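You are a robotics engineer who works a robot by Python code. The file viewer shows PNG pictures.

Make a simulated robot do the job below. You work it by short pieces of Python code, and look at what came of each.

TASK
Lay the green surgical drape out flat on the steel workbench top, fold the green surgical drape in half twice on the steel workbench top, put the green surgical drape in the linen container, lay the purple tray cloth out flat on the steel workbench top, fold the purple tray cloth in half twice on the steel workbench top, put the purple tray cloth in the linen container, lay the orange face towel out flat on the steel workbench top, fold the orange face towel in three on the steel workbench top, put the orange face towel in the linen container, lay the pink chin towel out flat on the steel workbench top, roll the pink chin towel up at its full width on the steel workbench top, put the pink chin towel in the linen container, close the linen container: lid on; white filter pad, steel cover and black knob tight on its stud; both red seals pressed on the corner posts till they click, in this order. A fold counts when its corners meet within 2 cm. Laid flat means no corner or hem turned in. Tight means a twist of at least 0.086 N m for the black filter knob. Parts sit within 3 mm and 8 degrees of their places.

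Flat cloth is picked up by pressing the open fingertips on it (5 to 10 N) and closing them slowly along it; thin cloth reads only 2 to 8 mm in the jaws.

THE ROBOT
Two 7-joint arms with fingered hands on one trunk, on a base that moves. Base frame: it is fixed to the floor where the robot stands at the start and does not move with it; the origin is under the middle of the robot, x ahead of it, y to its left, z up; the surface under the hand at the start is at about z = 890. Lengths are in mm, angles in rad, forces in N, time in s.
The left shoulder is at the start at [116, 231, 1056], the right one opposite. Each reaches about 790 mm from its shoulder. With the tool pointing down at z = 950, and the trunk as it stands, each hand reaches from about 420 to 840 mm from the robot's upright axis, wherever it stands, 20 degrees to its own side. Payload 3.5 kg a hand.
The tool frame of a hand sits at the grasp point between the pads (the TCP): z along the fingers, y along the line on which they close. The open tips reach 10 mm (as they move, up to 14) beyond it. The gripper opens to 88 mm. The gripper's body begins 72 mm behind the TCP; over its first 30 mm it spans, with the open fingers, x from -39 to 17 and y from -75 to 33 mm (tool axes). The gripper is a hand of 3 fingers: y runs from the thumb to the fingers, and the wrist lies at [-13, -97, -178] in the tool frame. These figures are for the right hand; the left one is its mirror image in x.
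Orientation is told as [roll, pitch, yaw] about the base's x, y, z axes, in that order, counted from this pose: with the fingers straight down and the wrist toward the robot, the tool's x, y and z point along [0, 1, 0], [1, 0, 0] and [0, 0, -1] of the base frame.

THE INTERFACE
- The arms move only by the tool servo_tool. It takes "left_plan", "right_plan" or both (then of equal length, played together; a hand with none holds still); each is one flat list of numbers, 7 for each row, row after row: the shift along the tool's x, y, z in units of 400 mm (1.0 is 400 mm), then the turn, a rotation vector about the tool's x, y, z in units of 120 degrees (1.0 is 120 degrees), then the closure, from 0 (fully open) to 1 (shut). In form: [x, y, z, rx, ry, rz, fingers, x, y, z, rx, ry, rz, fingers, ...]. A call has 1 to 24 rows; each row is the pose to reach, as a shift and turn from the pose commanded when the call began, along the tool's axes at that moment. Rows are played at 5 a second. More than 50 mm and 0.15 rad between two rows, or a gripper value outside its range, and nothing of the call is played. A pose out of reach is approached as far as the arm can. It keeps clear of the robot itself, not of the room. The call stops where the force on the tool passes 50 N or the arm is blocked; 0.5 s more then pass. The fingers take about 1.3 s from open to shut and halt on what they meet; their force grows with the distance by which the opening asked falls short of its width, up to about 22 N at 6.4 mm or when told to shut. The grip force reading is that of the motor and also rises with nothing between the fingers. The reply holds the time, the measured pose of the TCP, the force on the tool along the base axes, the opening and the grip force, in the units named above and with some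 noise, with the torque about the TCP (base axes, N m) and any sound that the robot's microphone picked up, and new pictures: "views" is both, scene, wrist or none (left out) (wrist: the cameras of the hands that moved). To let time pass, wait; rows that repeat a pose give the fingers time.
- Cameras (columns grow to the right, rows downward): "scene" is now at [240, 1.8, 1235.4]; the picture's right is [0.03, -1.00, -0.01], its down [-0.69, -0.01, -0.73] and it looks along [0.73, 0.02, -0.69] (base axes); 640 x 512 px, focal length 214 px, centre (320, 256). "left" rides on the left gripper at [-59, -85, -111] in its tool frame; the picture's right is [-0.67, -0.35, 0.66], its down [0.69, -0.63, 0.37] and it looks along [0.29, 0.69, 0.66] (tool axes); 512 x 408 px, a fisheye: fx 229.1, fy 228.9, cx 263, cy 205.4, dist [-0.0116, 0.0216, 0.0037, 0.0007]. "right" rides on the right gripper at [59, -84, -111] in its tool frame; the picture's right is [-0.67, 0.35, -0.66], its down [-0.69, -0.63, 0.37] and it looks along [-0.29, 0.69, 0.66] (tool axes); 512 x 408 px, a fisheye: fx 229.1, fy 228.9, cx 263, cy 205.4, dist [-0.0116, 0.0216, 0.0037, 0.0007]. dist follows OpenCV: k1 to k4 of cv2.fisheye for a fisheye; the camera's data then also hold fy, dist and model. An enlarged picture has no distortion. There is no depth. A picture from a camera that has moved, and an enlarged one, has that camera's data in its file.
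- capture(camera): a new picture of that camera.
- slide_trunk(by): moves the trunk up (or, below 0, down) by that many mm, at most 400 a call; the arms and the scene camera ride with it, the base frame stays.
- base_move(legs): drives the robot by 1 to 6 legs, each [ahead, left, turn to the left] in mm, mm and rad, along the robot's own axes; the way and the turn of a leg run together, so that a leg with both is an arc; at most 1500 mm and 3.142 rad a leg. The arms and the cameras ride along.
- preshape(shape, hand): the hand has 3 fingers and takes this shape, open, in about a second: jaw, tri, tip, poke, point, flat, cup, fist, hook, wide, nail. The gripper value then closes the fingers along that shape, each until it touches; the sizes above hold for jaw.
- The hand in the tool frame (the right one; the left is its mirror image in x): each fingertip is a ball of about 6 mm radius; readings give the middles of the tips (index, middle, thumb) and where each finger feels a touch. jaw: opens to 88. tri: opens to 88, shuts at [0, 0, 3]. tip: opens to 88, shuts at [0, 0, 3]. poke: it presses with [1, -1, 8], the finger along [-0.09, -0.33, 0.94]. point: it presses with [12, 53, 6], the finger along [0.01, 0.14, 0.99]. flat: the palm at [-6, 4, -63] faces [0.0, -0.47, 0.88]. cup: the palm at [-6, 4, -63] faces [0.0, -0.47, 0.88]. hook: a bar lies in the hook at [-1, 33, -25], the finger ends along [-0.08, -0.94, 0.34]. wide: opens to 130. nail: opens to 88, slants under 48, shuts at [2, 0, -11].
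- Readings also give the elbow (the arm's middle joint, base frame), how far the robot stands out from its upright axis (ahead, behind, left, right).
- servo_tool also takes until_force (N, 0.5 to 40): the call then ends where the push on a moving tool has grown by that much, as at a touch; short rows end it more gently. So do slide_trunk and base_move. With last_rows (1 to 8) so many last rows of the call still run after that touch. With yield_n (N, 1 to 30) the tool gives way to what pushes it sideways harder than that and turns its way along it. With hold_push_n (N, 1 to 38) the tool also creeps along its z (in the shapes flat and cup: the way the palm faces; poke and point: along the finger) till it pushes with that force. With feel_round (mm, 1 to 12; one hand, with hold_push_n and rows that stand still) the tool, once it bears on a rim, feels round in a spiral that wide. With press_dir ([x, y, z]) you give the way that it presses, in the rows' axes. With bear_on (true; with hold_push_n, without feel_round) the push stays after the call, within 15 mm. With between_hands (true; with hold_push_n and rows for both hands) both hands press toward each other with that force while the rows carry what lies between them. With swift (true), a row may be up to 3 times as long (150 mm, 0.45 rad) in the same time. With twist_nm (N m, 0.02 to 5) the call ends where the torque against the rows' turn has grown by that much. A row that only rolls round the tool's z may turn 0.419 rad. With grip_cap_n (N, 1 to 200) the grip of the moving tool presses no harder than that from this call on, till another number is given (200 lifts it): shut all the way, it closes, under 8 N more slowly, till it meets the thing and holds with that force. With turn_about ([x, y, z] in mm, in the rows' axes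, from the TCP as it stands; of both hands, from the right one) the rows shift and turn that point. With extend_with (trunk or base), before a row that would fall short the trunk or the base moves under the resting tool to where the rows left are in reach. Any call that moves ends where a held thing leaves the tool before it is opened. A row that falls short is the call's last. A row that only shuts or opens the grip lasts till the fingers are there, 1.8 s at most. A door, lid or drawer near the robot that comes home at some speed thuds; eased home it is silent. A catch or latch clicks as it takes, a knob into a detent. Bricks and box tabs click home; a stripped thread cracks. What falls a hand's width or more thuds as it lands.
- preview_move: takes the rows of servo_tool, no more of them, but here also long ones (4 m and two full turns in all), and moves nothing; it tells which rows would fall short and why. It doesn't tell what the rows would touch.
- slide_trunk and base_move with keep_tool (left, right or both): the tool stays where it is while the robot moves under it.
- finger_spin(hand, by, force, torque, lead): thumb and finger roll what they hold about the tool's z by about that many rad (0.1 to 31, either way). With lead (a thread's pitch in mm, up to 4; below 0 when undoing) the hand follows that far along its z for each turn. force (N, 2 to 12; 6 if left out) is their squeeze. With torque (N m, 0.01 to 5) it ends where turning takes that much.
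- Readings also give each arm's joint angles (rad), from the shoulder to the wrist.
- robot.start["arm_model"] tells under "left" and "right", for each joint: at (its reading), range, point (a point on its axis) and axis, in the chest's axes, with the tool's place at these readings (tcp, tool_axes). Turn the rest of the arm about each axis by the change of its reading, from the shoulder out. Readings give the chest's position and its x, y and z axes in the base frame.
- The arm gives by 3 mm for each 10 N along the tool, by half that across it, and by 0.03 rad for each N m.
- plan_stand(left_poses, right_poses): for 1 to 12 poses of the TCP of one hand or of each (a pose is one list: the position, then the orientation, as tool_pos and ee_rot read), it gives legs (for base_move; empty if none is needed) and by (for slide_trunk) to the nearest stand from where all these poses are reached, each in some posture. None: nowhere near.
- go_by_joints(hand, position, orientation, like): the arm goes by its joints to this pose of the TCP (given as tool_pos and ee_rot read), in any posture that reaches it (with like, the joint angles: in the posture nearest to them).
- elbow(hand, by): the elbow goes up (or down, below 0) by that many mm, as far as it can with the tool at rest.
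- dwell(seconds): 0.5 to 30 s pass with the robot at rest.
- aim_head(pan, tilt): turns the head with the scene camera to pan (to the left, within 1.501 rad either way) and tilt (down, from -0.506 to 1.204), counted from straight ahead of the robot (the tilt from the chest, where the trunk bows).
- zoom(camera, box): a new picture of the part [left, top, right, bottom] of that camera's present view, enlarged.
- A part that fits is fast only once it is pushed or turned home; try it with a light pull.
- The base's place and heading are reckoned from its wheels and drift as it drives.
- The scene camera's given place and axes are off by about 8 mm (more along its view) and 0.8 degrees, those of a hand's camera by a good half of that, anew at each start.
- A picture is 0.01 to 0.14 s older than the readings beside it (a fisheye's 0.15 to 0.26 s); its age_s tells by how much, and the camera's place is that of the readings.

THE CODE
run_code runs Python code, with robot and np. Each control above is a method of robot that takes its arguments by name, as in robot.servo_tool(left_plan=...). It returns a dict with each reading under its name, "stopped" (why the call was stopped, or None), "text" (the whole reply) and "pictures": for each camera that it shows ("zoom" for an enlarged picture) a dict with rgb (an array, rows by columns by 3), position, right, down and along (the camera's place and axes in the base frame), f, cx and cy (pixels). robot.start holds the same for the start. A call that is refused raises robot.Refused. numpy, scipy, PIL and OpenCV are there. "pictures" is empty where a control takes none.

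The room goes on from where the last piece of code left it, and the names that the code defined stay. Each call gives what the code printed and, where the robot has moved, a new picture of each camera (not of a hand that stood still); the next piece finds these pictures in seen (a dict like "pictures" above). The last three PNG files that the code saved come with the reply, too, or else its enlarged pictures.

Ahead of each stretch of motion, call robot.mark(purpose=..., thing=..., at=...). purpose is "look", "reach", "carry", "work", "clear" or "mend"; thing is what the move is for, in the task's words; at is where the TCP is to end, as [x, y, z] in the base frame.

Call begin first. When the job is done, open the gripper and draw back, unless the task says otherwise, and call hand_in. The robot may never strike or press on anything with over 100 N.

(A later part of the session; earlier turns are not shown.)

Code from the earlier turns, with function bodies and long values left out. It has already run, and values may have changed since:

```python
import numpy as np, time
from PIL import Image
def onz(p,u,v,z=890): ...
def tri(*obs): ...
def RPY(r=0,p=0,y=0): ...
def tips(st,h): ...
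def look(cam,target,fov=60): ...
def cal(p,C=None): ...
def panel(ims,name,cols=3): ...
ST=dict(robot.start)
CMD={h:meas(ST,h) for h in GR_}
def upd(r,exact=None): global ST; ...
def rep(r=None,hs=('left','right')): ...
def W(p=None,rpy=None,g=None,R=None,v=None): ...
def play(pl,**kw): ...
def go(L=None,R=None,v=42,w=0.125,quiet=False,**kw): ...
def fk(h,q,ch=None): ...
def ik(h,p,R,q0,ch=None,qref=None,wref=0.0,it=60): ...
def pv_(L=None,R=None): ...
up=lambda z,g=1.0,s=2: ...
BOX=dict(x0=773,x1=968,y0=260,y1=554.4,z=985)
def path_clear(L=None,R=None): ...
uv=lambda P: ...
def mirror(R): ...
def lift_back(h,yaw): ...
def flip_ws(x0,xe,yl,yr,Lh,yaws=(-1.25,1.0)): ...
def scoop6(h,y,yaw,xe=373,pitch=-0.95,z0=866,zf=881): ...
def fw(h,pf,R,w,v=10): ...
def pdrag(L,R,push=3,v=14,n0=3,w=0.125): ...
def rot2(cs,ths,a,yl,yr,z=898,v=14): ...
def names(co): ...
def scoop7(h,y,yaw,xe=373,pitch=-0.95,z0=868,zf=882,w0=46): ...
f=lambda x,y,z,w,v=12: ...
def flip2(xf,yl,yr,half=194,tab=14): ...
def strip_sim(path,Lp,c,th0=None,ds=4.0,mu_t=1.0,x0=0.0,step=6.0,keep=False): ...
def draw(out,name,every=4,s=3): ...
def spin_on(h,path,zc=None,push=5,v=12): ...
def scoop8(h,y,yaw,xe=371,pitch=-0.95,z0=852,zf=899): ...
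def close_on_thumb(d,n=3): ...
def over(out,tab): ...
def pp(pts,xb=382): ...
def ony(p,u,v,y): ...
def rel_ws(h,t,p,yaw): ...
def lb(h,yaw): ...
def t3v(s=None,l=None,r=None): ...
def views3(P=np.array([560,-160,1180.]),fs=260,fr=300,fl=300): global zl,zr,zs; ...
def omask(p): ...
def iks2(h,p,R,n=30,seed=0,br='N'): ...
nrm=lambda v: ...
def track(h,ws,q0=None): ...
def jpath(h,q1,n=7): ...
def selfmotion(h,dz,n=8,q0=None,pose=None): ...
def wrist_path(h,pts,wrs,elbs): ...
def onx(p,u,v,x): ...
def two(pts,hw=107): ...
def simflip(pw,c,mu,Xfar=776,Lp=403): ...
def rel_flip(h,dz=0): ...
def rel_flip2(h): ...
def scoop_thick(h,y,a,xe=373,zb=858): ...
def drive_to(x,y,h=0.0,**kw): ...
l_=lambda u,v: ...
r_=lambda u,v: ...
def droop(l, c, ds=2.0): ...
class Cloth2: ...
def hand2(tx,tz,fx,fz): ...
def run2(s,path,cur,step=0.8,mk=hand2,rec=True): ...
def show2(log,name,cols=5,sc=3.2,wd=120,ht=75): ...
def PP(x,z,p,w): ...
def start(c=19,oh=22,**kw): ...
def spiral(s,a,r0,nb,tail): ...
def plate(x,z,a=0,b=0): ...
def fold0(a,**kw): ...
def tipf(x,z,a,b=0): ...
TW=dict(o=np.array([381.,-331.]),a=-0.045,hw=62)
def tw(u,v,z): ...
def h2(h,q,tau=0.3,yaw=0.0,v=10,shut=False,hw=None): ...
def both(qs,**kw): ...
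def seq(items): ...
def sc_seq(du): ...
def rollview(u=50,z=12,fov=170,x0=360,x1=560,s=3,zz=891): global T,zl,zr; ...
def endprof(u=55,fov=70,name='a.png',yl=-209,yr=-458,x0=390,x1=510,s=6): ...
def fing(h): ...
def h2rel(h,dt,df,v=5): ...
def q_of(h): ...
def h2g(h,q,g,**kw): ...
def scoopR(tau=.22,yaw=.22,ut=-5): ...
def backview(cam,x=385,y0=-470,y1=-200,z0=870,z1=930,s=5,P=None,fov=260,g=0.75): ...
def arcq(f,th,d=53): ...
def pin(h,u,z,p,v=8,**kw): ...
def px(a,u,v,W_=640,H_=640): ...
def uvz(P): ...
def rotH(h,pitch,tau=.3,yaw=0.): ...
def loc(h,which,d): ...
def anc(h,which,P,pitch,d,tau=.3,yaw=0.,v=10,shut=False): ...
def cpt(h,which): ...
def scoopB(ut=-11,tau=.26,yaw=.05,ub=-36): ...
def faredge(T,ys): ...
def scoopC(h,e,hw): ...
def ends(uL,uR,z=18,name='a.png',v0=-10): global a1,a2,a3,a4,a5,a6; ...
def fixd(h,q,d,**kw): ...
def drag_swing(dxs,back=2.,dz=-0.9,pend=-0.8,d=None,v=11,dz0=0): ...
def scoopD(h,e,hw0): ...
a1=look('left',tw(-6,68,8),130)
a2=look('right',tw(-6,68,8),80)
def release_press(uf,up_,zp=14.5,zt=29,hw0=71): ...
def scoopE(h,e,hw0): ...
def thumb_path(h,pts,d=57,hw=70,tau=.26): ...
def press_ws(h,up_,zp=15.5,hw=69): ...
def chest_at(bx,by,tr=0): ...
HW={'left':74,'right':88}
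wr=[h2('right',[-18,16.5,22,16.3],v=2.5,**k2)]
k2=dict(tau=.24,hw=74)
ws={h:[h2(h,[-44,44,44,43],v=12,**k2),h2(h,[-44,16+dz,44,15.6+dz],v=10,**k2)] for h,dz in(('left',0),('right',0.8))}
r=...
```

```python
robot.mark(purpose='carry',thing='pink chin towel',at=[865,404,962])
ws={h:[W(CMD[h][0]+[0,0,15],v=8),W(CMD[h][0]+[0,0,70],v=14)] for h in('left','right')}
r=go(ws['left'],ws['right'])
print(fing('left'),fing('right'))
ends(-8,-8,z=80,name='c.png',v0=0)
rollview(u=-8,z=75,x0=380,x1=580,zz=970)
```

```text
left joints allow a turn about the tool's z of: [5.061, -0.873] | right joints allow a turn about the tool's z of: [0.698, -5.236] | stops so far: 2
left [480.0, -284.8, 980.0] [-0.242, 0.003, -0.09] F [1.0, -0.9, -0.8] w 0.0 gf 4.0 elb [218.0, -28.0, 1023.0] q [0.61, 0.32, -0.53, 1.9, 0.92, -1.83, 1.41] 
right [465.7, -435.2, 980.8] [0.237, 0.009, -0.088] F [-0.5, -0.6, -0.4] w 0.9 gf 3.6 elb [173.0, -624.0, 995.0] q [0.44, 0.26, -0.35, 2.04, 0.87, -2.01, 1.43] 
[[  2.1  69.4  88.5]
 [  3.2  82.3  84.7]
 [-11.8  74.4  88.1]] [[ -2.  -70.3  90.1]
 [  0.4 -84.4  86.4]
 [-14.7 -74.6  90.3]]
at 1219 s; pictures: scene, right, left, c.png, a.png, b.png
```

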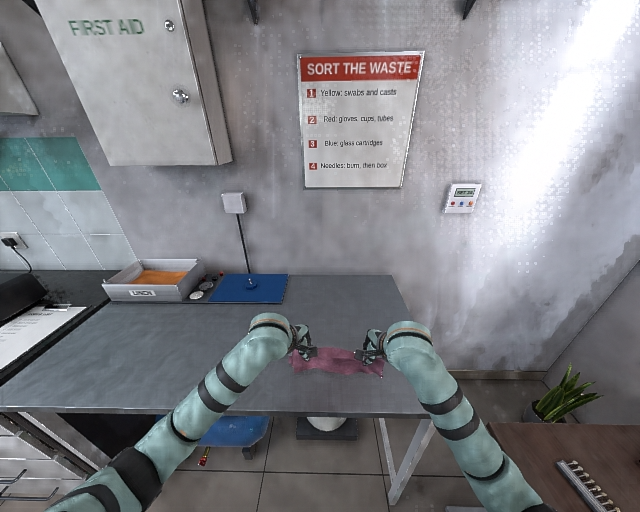

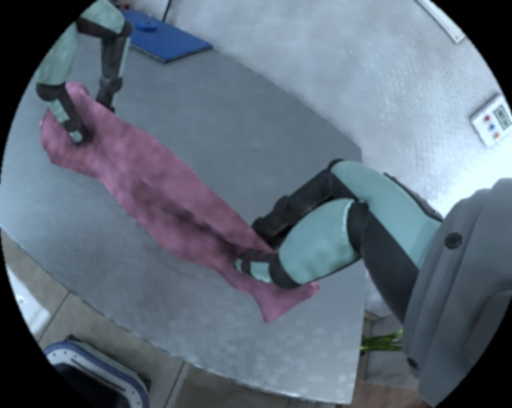

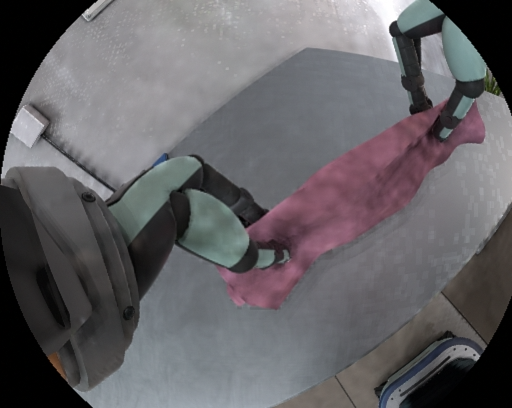

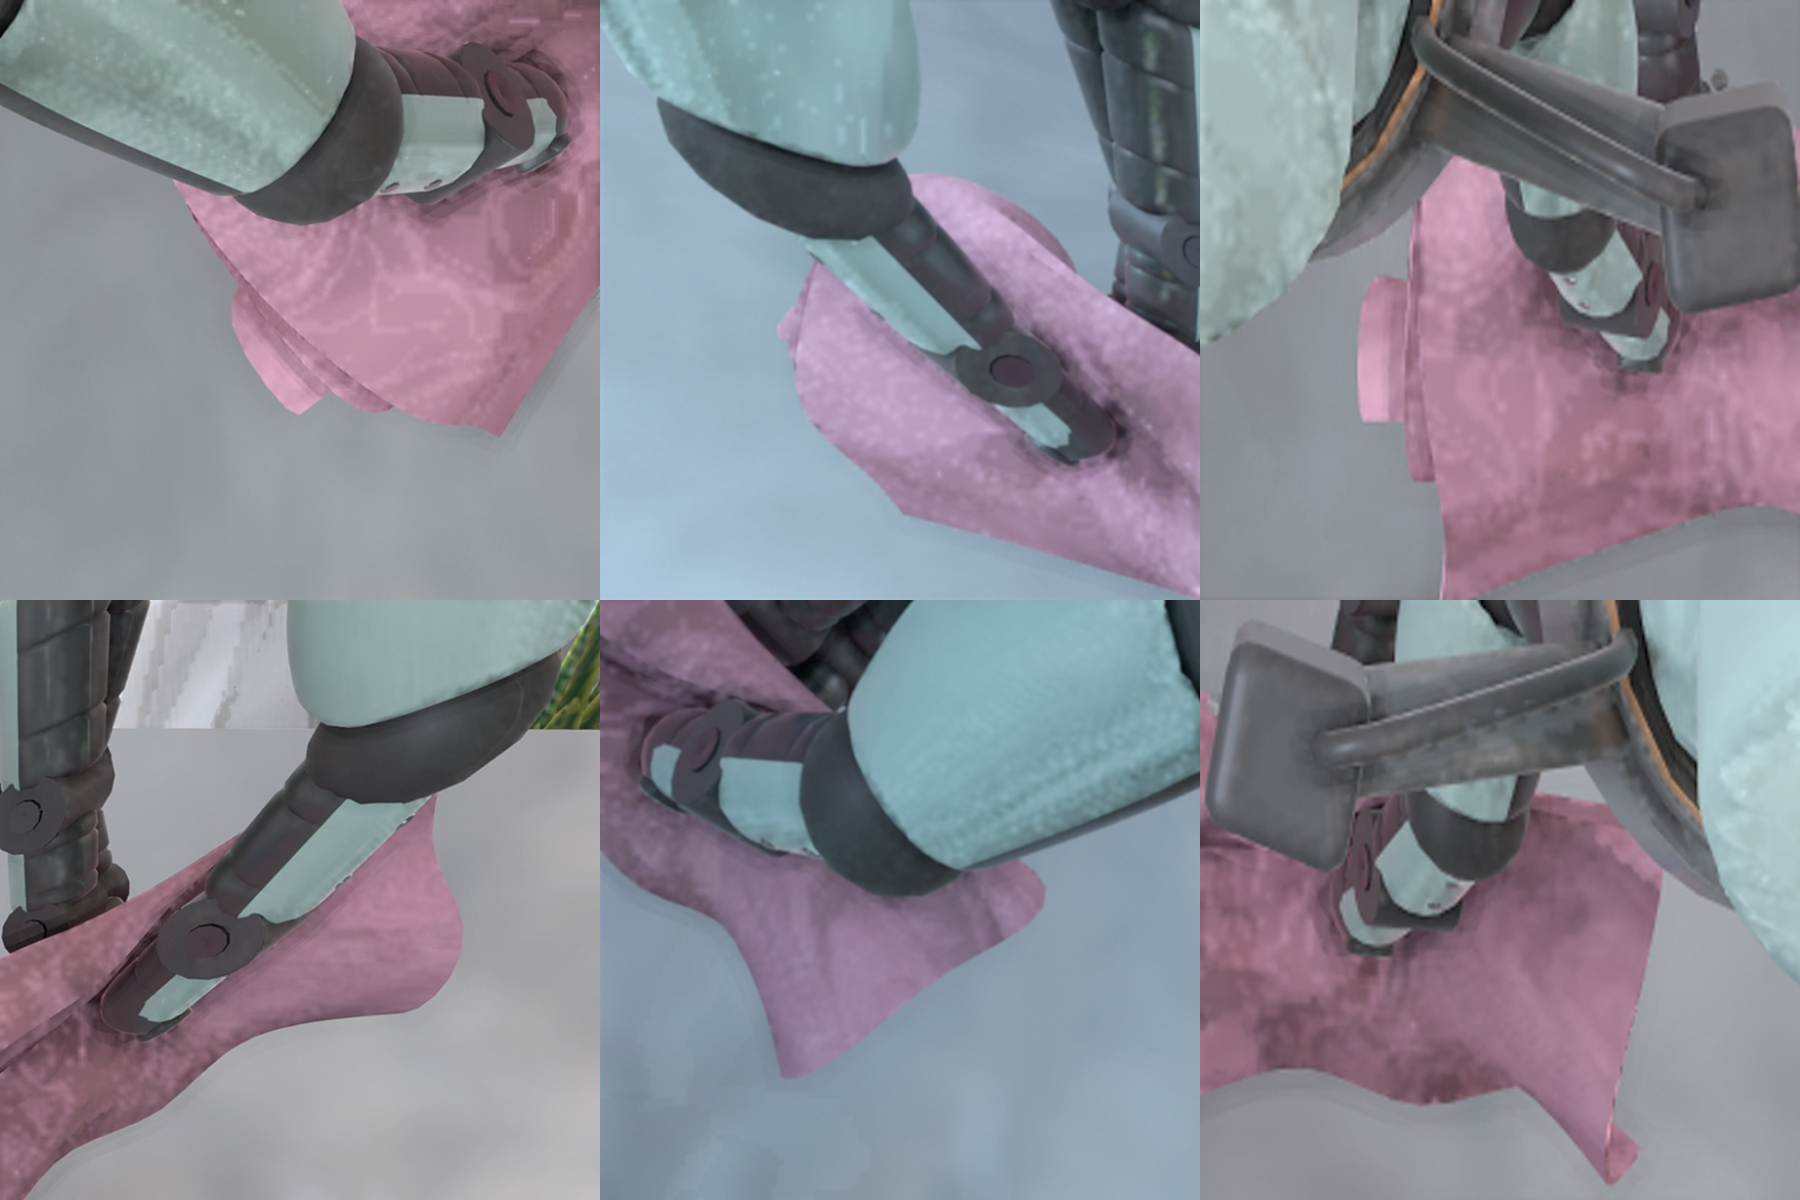

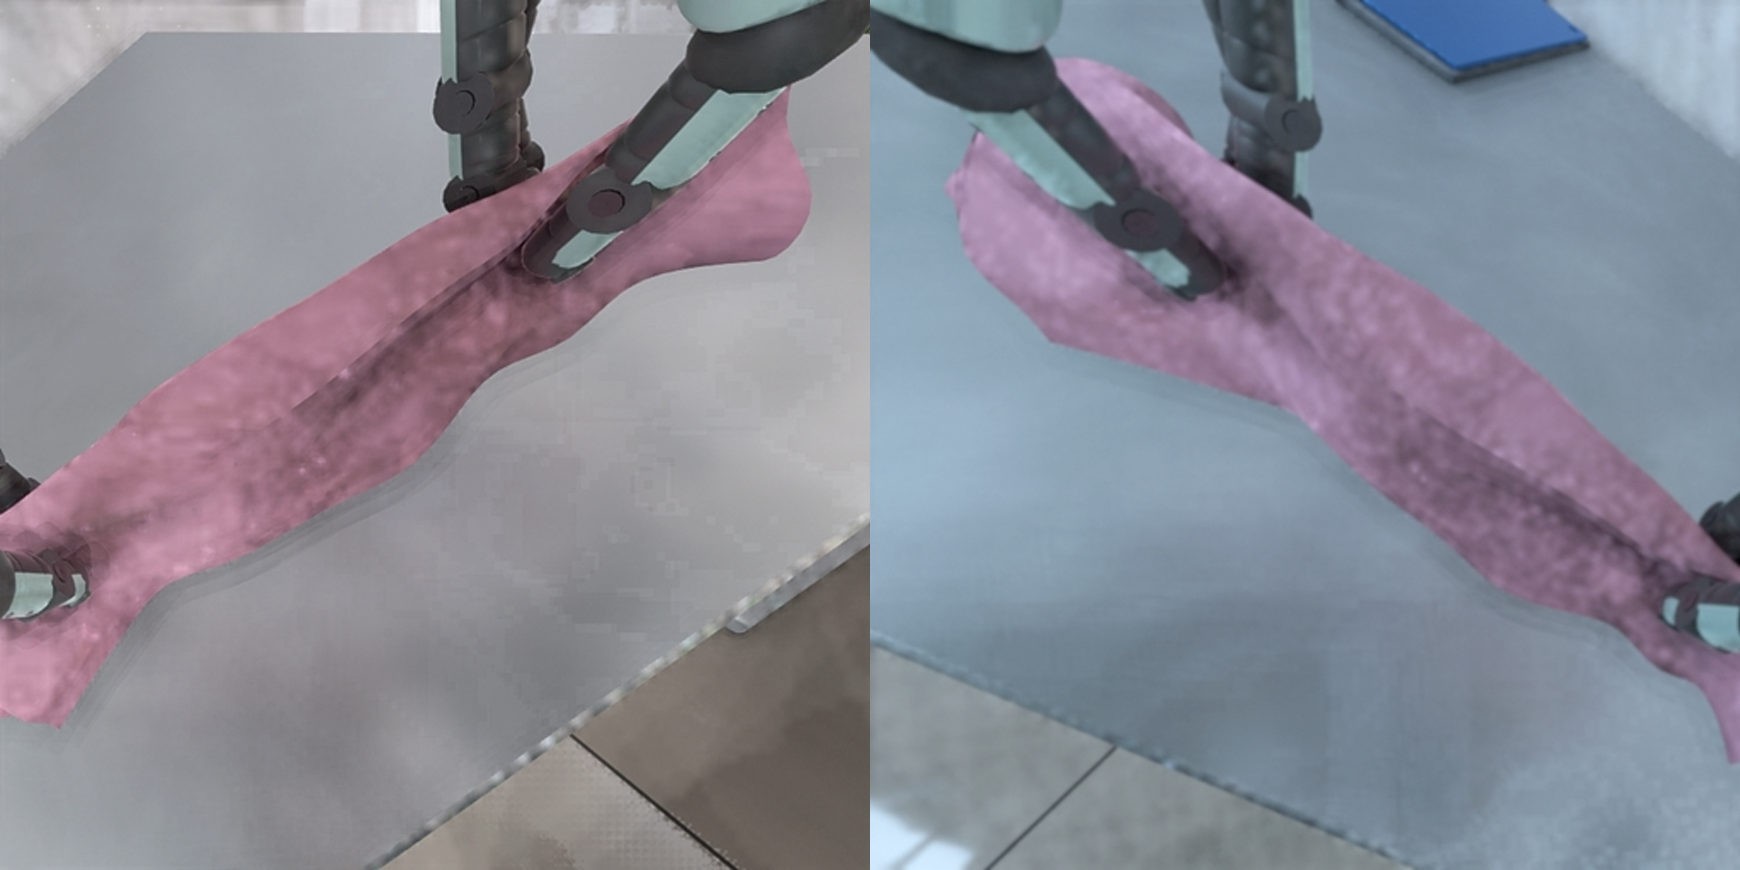

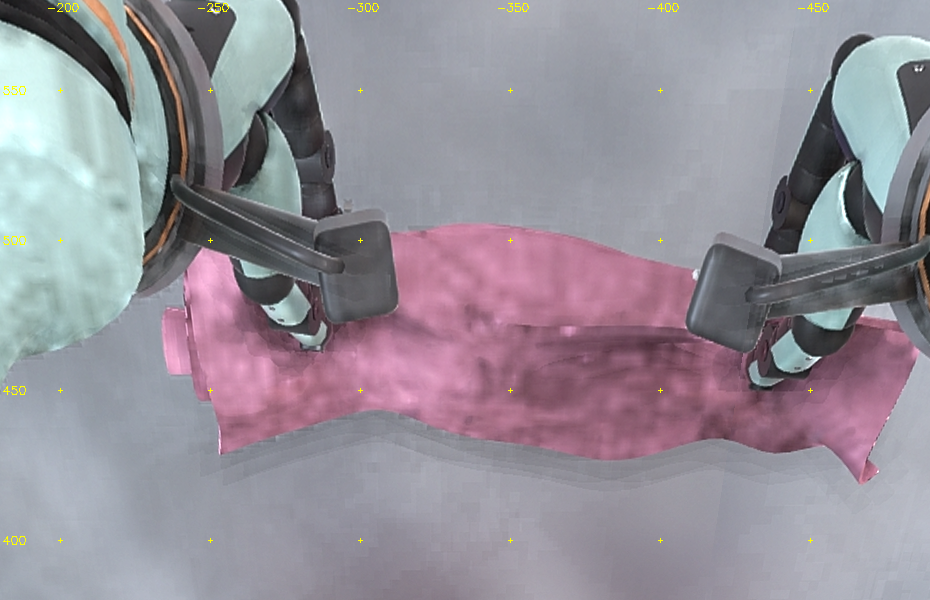

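```python
try:
    print(tri((cal(a1),*px(a1,500,437,600,600)),(cal(a2),*px(a2,303,515,600,600))))
except Exception as e: print(e)
for tr in(200,120,80,40):
    ch=chest_at(112,400,tr)
    for P,p in(([872,404+75,1060.],-.2),([862,404+75,958.],-.15),([880,404+75,990.],-.15)):
        Rm=RPY(-.24,p,0);q,e,a=ik('left',np.array(P),Rm,[0.9,0.3,-0.5,1.2,0.6,-1.2,1.3],ch=ch)
        print(tr,P,round(e,1),q.round(2).tolist(),fk('left',q,ch)[3][3].round().tolist())
```

```text
too many values to unpack (expected 3)
200 [872, 479, 1060.0] 7.6 [1.47, 0.15, -0.46, 0.2, 0.91, -0.74, 0.5] [451.0, 586.0, 1235.0]
200 [862, 479, 958.0] 19.4 [1.35, 0.14, -0.95, 0.2, 1.24, -0.54, 0.54] [441.0, 587.0, 1185.0]
200 [880, 479, 990.0] 26.5 [1.37, 0.12, -0.48, 0.19, 0.85, -0.62, 0.49] [445.0, 587.0, 1201.0]
120 [872, 479, 1060.0] 0.0 [1.48, 0.32, -0.42, 0.73, 0.93, -1.22, 0.85] [484.0, 633.0, 1134.0]
120 [862, 479, 958.0] 0.0 [1.34, 0.29, -0.49, 0.71, 0.88, -1.07, 0.83] [473.0, 635.0, 1088.0]
120 [880, 479, 990.0] 0.1 [1.49, 0.24, -0.43, 0.47, 0.9, -1.02, 0.69] [482.0, 609.0, 1130.0]
80 [872, 479, 1060.0] 0.0 [1.54, 0.37, -0.38, 0.85, 0.97, -1.39, 0.94] [500.0, 641.0, 1099.0]
80 [862, 479, 958.0] 0.0 [1.37, 0.35, -0.45, 0.91, 0.92, -1.27, 0.95] [488.0, 652.0, 1044.0]
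80 [880, 479, 990.0] 0.0 [1.49, 0.33, -0.41, 0.73, 0.94, -1.24, 0.85] [497.0, 632.0, 1079.0]
40 [872, 479, 1060.0] 0.0 [1.63, 0.41, -0.35, 0.93, 1.03, -1.53, 1.01] [516.0, 644.0, 1070.0]
40 [862, 479, 958.0] 0.0 [1.43, 0.4, -0.41, 1.04, 0.97, -1.44, 1.03] [504.0, 660.0, 1008.0]
40 [880, 479, 990.0] 0.0 [1.55, 0.38, -0.38, 0.87, 0.99, -1.42, 0.95] [513.0, 642.0, 1042.0]
at 1219 s; pictures: none, as the robot has not moved
```

```python
print(tri(px(a1,500,437,600,600),px(a2,303,515,600,600)))
hs=np.linalg.norm(CMD['left'][0]-CMD['right'][0])/2;print(hs)
def pair(x,y,z,p,v=None,tau=.24,a=0.,hw=None):
    o={}
    for h,s in(('left',1),('right',-1)):
        w_=s*(hw or hs);o[h]=W([x-w_*np.sin(a),y+w_*np.cos(a),z],R=RPY(-s*tau,p,a),v=v)
    return o
def gop(ps,**kw): return go([p_['left'] for p_ in ps],[p_['right'] for p_ in ps],**kw)
ps=[pair(520,-350,1050,-.08,22,a=-.05),pair(610,-331,1100,-.2,26)]
print(pv_([p_['left'] for p_ in ps],[p_['right'] for p_ in ps]))
r=gop(ps,grip_cap_n=8)
ends(0,0,z=80,name='c.png',v0=0) if 0 else None
zl=look('left',[610,-331,1090],260);zr=look('right',[610,-331,1090],260);panel([up(zl,0.8,1.7),up(zr,0.8,1.7)],'a.png',2)
```

```text
(array([ 452.9, -247.8,  930.1]), [1.7, 1.7])
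74.64286886921457
(True, 9, 'every row is in reach')
left joints allow a turn about the tool's z of: [1.92, -1.745] | right joints allow a turn about the tool's z of: [1.92, -1.92] | stops so far: 2
left [610.8, -255.6, 1099.4] [-0.239, -0.204, -0.004] F [0.4, 0.5, -0.6] w 0.0 gf 8.1 elb [294.0, -42.0, 1098.0] q [0.94, 0.35, -0.39, 1.6, 0.89, -1.68, 1.26] 
right [611.0, -407.2, 1099.5] [0.237, -0.201, 0.001] F [0.0, 0.2, 0.0] w 0.2 gf 7.8 elb [286.0, -597.0, 1087.0] q [0.9, 0.27, -0.28, 1.6, 0.84, -1.74, 1.18]
at 1222 s; pictures: scene, right, left, a.png
```

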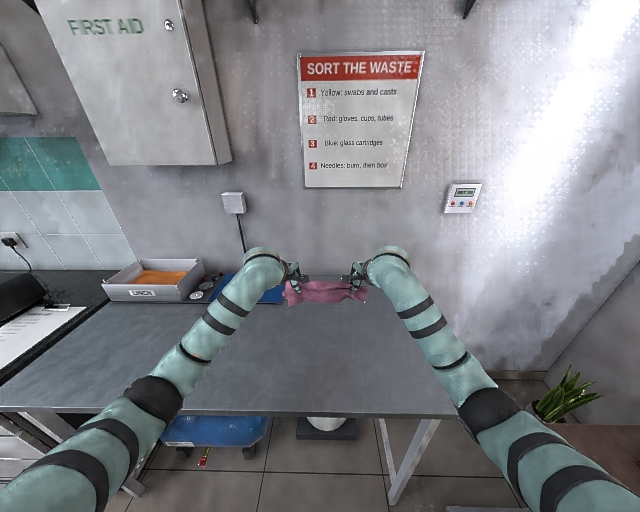

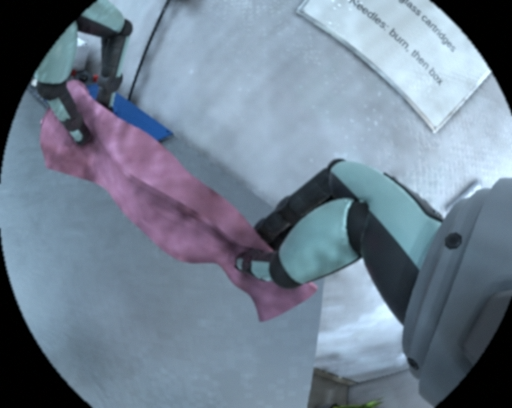

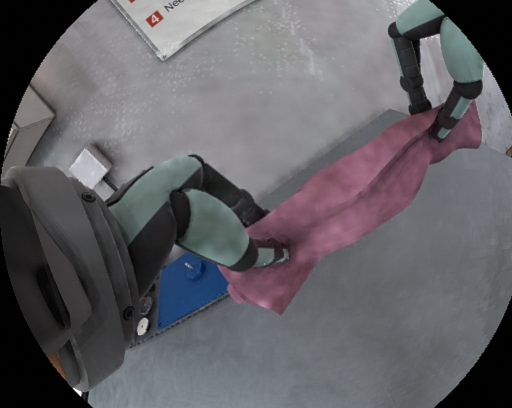

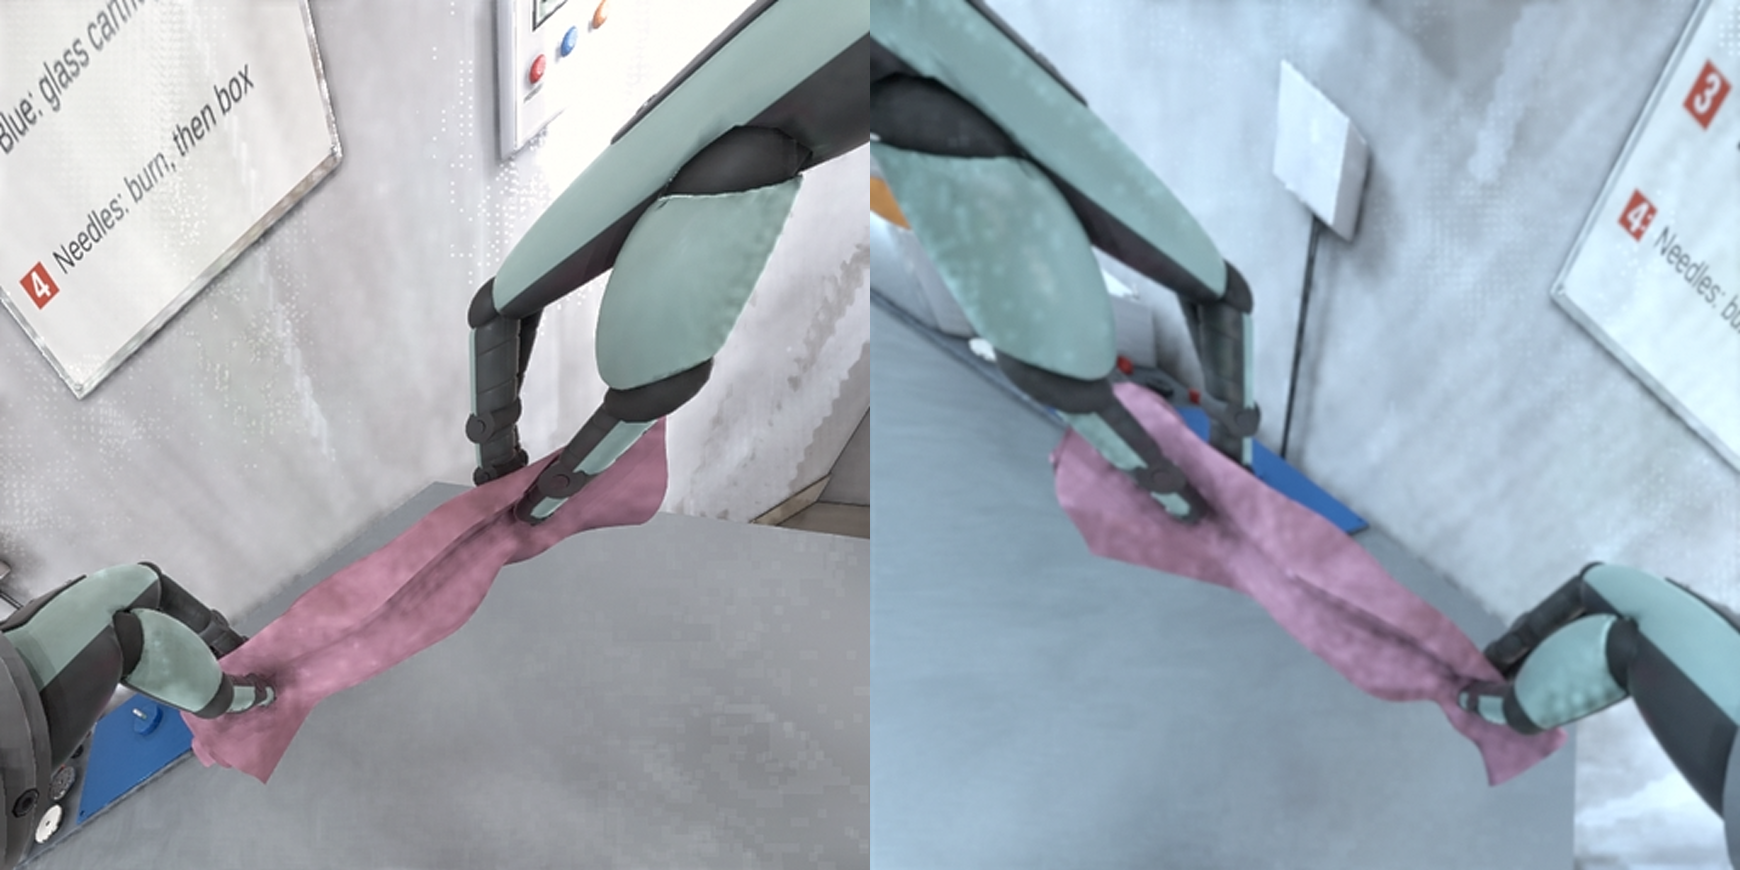

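```python
drive_to(108,400)
r=upd(robot.slide_trunk(by=-130,keep_tool='both'));rep(r)
print(ST['robot x, y, heading'],ST['trunk travel left (down, up)'])
z1=look('scene',[870,404,960],170);z2=look('left',[870,404,960],260);z3=look('right',[870,404,960],260)
panel([up(z2,0.8,1.7),up(z3,0.8,1.7)],'a.png',2);Image.fromarray(up(z1,0.8,2.2)).save('b.png')
```

```text
stops so far: 2
left [715.0, 484.0, 1098.6] [-0.241, -0.203, 0.008] F [-0.6, 0.0, 0.2] w 0.0 gf 8.2 elb [396.0, 696.0, 1099.0] q [0.94, 0.35, -0.39, 1.6, 0.89, -1.68, 1.26] 
right [716.7, 332.4, 1100.0] [0.238, -0.199, 0.01] F [0.6, 1.2, -0.6] w 0.2 gf 7.9 elb [395.0, 138.0, 1083.0] q [0.9, 0.27, -0.28, 1.6, 0.84, -1.74, 1.18] 
base [105.6, 404.6, 0.011]
stops so far: 2
left [715.7, 483.6, 1101.1] [-0.241, -0.204, 0.007] F [0.8, 0.1, -0.9] w 0.0 gf 8.4 elb [470.0, 676.0, 1025.0] q [1.28, 0.37, -0.22, 1.73, 1.24, -2.23, 1.54] 
right [717.3, 332.3, 1099.3] [0.24, -0.2, 0.01] F [0.8, 0.3, 0.7] w 0.2 gf 7.9 elb [470.0, 169.0, 1009.0] q [1.26, 0.24, -0.09, 1.73, 1.16, -2.33, 1.46] 
[105.5, 404.5, 0.011] [-197.0, 257.0]
at 1229 s; pictures: scene, right, left, a.png, b.png
```

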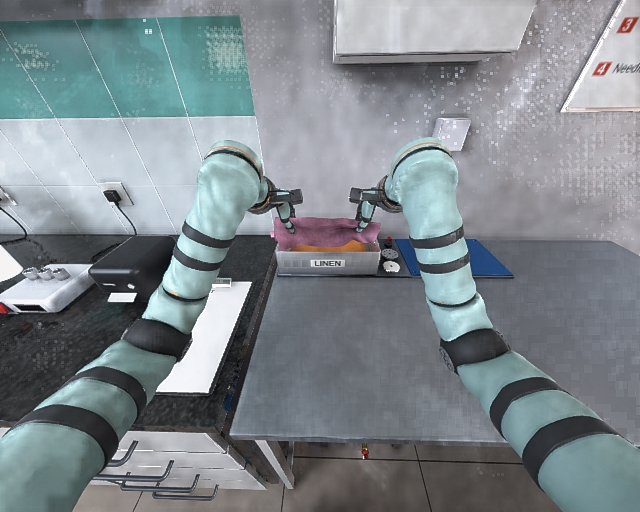

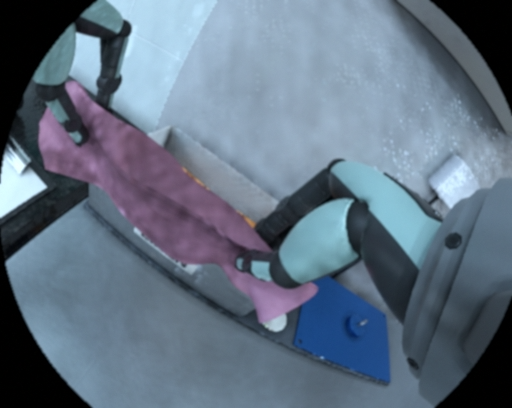

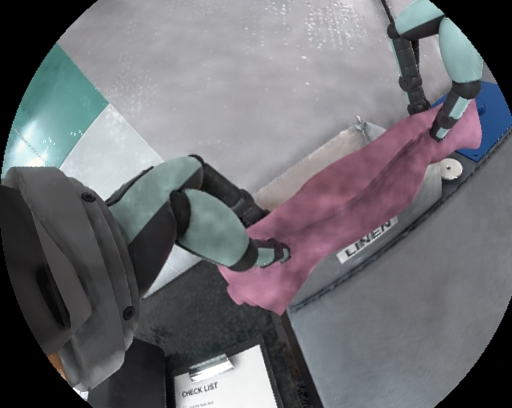

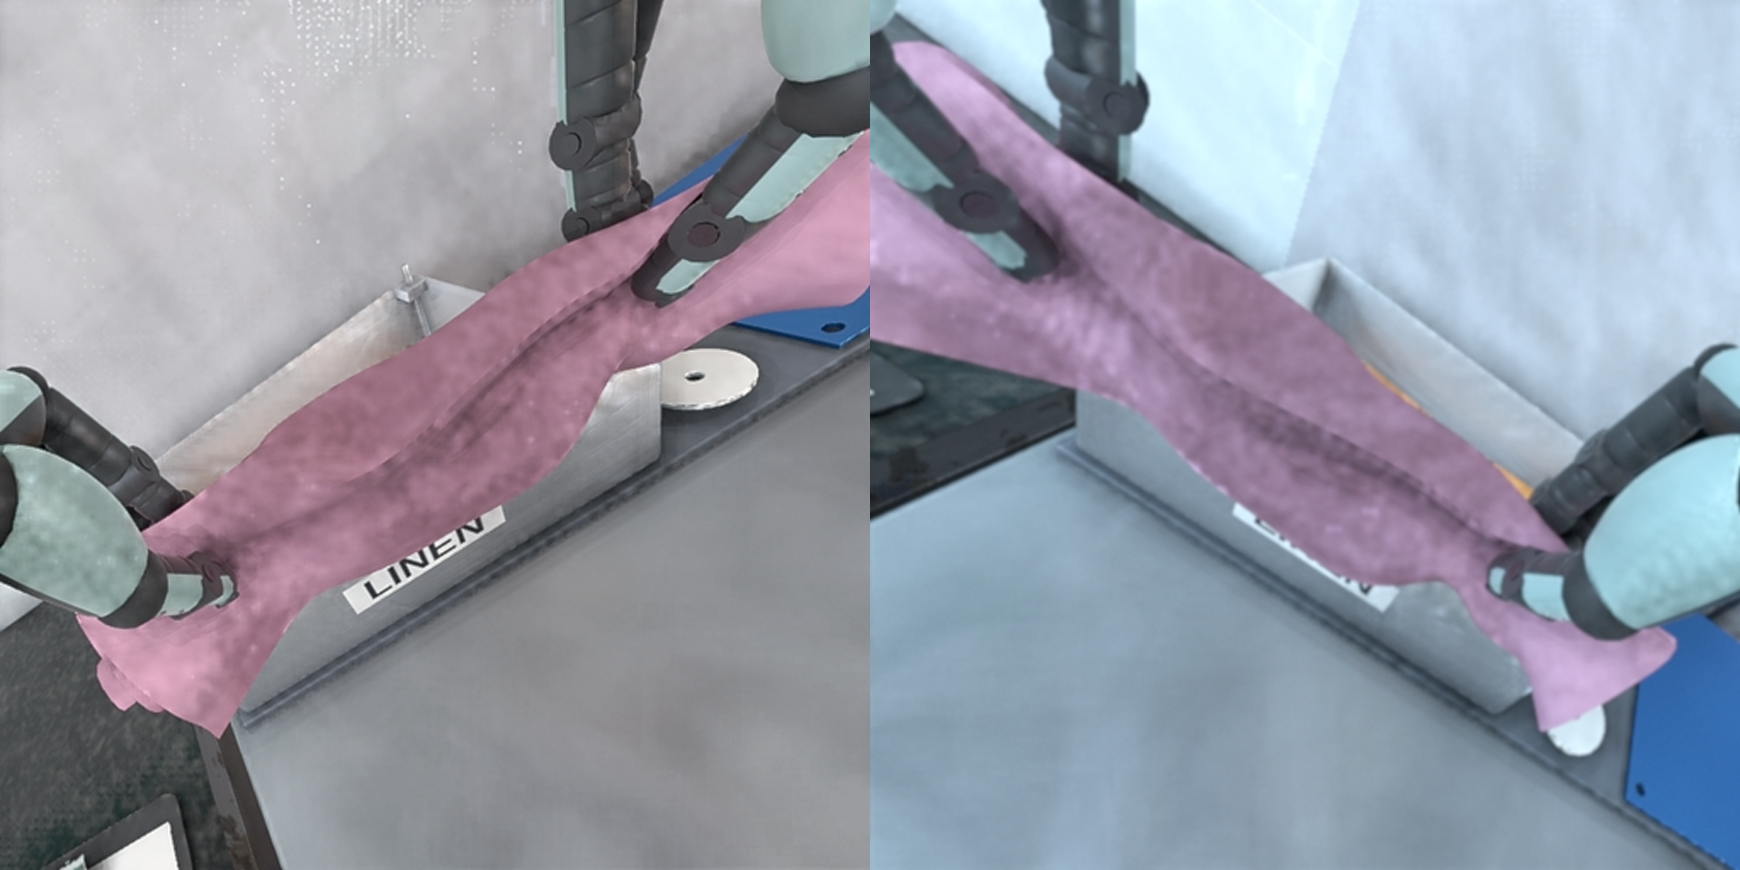

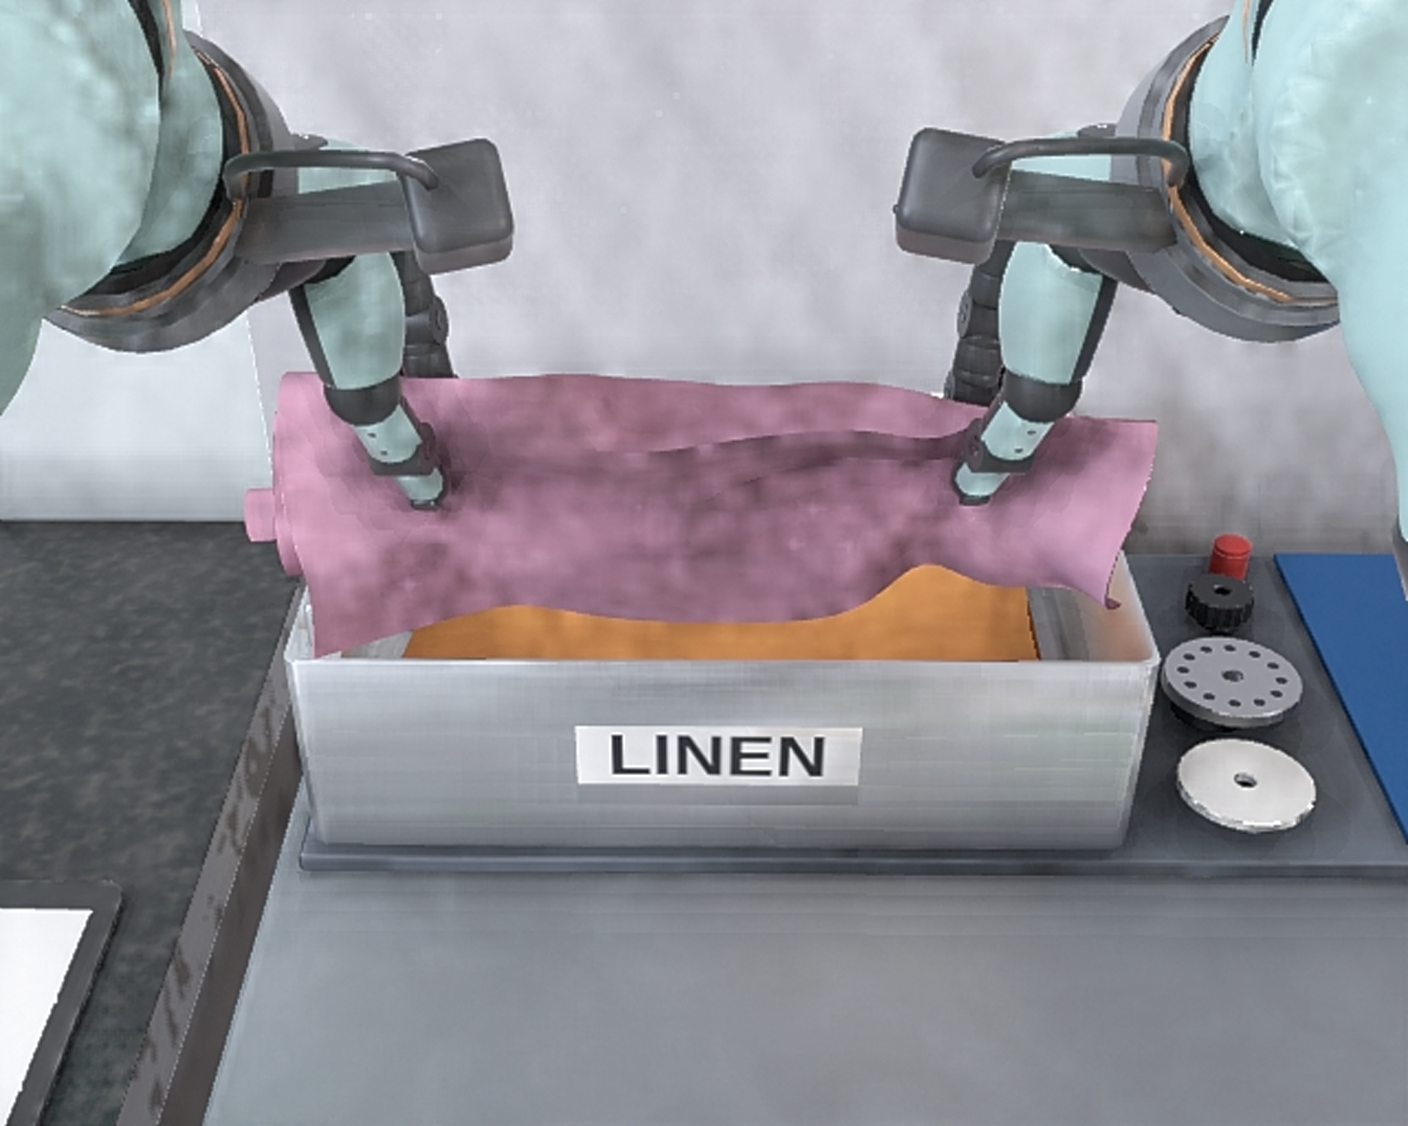

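```python
W1,H1=1408,1126
print('NL',onz(*px(z1,287,658,W1,H1),985).round(1),'NR',onz(*px(z1,1161,660,W1,H1),985).round(1))
print('FRcorner',onz(*px(z2,418,274,870,870),985).round(1),'FRpost top',onz(*px(z2,407,266,870,870),1001).round(1),'FL',onz(*px(z3,460,257,870,870),985).round(1))
print('roll ends',onx(*px(z1,246,510,W1,H1),722).round(1),onx(*px(z1,1158,422,W1,H1),715).round(1),onx(*px(z1,283,375,W1,H1),730).round(1),onx(*px(z1,318,655,W1,H1),695).round(1))
print('thumb check',onx(*px(z1,424,490,W1,H1),tips(ST,'left')[2][0]).round(1),tips(ST,'left')[2],onx(*px(z1,974,485,W1,H1),tips(ST,'right')[2][0]).round(1),tips(ST,'right')[2])
print('NR bottom',tri(px(z1,1122,848,W1,H1),px(z2,660,460,870,870)),tri(px(z1,318,842,W1,H1),px(z3,208,447,870,870)))
```

```text
NL [773.2 548.  985. ] NR [773.9 251.8 985. ]
FRcorner [963.  251.1 985. ] FRpost top [ 956.1  261.2 1001. ] FL [968.2 545.8 985. ]
roll ends [ 722.  535. 1078.] [ 715.  276. 1107.] [ 730.  520. 1117.] [ 695.  514. 1045.]
thumb check [ 704.  479. 1094.] [ 704.2  482.5 1095.9] [ 705.  327. 1093.] [ 705.2  333.8 1094.4]
NR bottom (array([771.4, 254.1, 901.2]), [1.2, 1.2]) (array([776.2, 548.4, 897.9]), [0.7, 0.7])
at 1229 s; pictures: none, as the robot has not moved
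```

```python
BOX.update(y0=251.5,y1=547.,x0=773.,x1=968.)
ps=[pair(820,399,1090,-.22,28),pair(890,398,1050,-.22,22),pair(895,398,992,-.2,12)]
ps2=[pair(879,398,974,-.15,8),pair(864,398,961,-.1,6)]
Ls=[p_['left'] for p_ in ps+ps2];Rs=[p_['right'] for p_ in ps+ps2]
print(pv_(Ls,Rs));print(path_clear(Ls,Rs))
ok=pv_(Ls,Rs)[0]
if ok:
    robot.mark(purpose='carry',thing='pink chin towel',at=[864,398,961])
    r=gop(ps)
    z1=look('scene',[870,399,960],150);z2=look('left',[880,399,970],260);z3=look('right',[880,399,970],260)
    panel([up(z2,0.8,1.7),up(z3,0.8,1.7)],'a.png',2);Image.fromarray(up(z1,0.8,2.0)).save('b.png')
```

```text
(True, 20, 'every row is in reach')
{'left': ((np.float64(32.8), 4, 18), [864.0, 473.0, 961.0]), 'right': ((np.float64(38.7), 5, 62), [892.0, 323.0, 985.0])}
left joints allow a turn about the tool's z of: [0.175, -0.175] | right joints allow a turn about the tool's z of: [0.524, -0.349] | stops so far: 2
left [897.9, 471.9, 990.7] [-0.236, -0.203, 0.002] F [-0.7, 0.2, -0.1] w 0.0 gf 7.6 elb [489.0, 605.0, 1102.0] q [1.6, 0.24, -0.38, 0.48, 0.86, -1.06, 0.72] 
right [895.1, 322.1, 992.5] [0.239, -0.204, 0.003] F [1.1, 0.6, 0.1] w 0.2 gf 8.4 elb [492.0, 187.0, 1077.0] q [1.5, 0.28, -0.23, 0.66, 0.78, -1.19, 0.74]
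at 1233 s; pictures: scene, right, left, a.png, b.png
```

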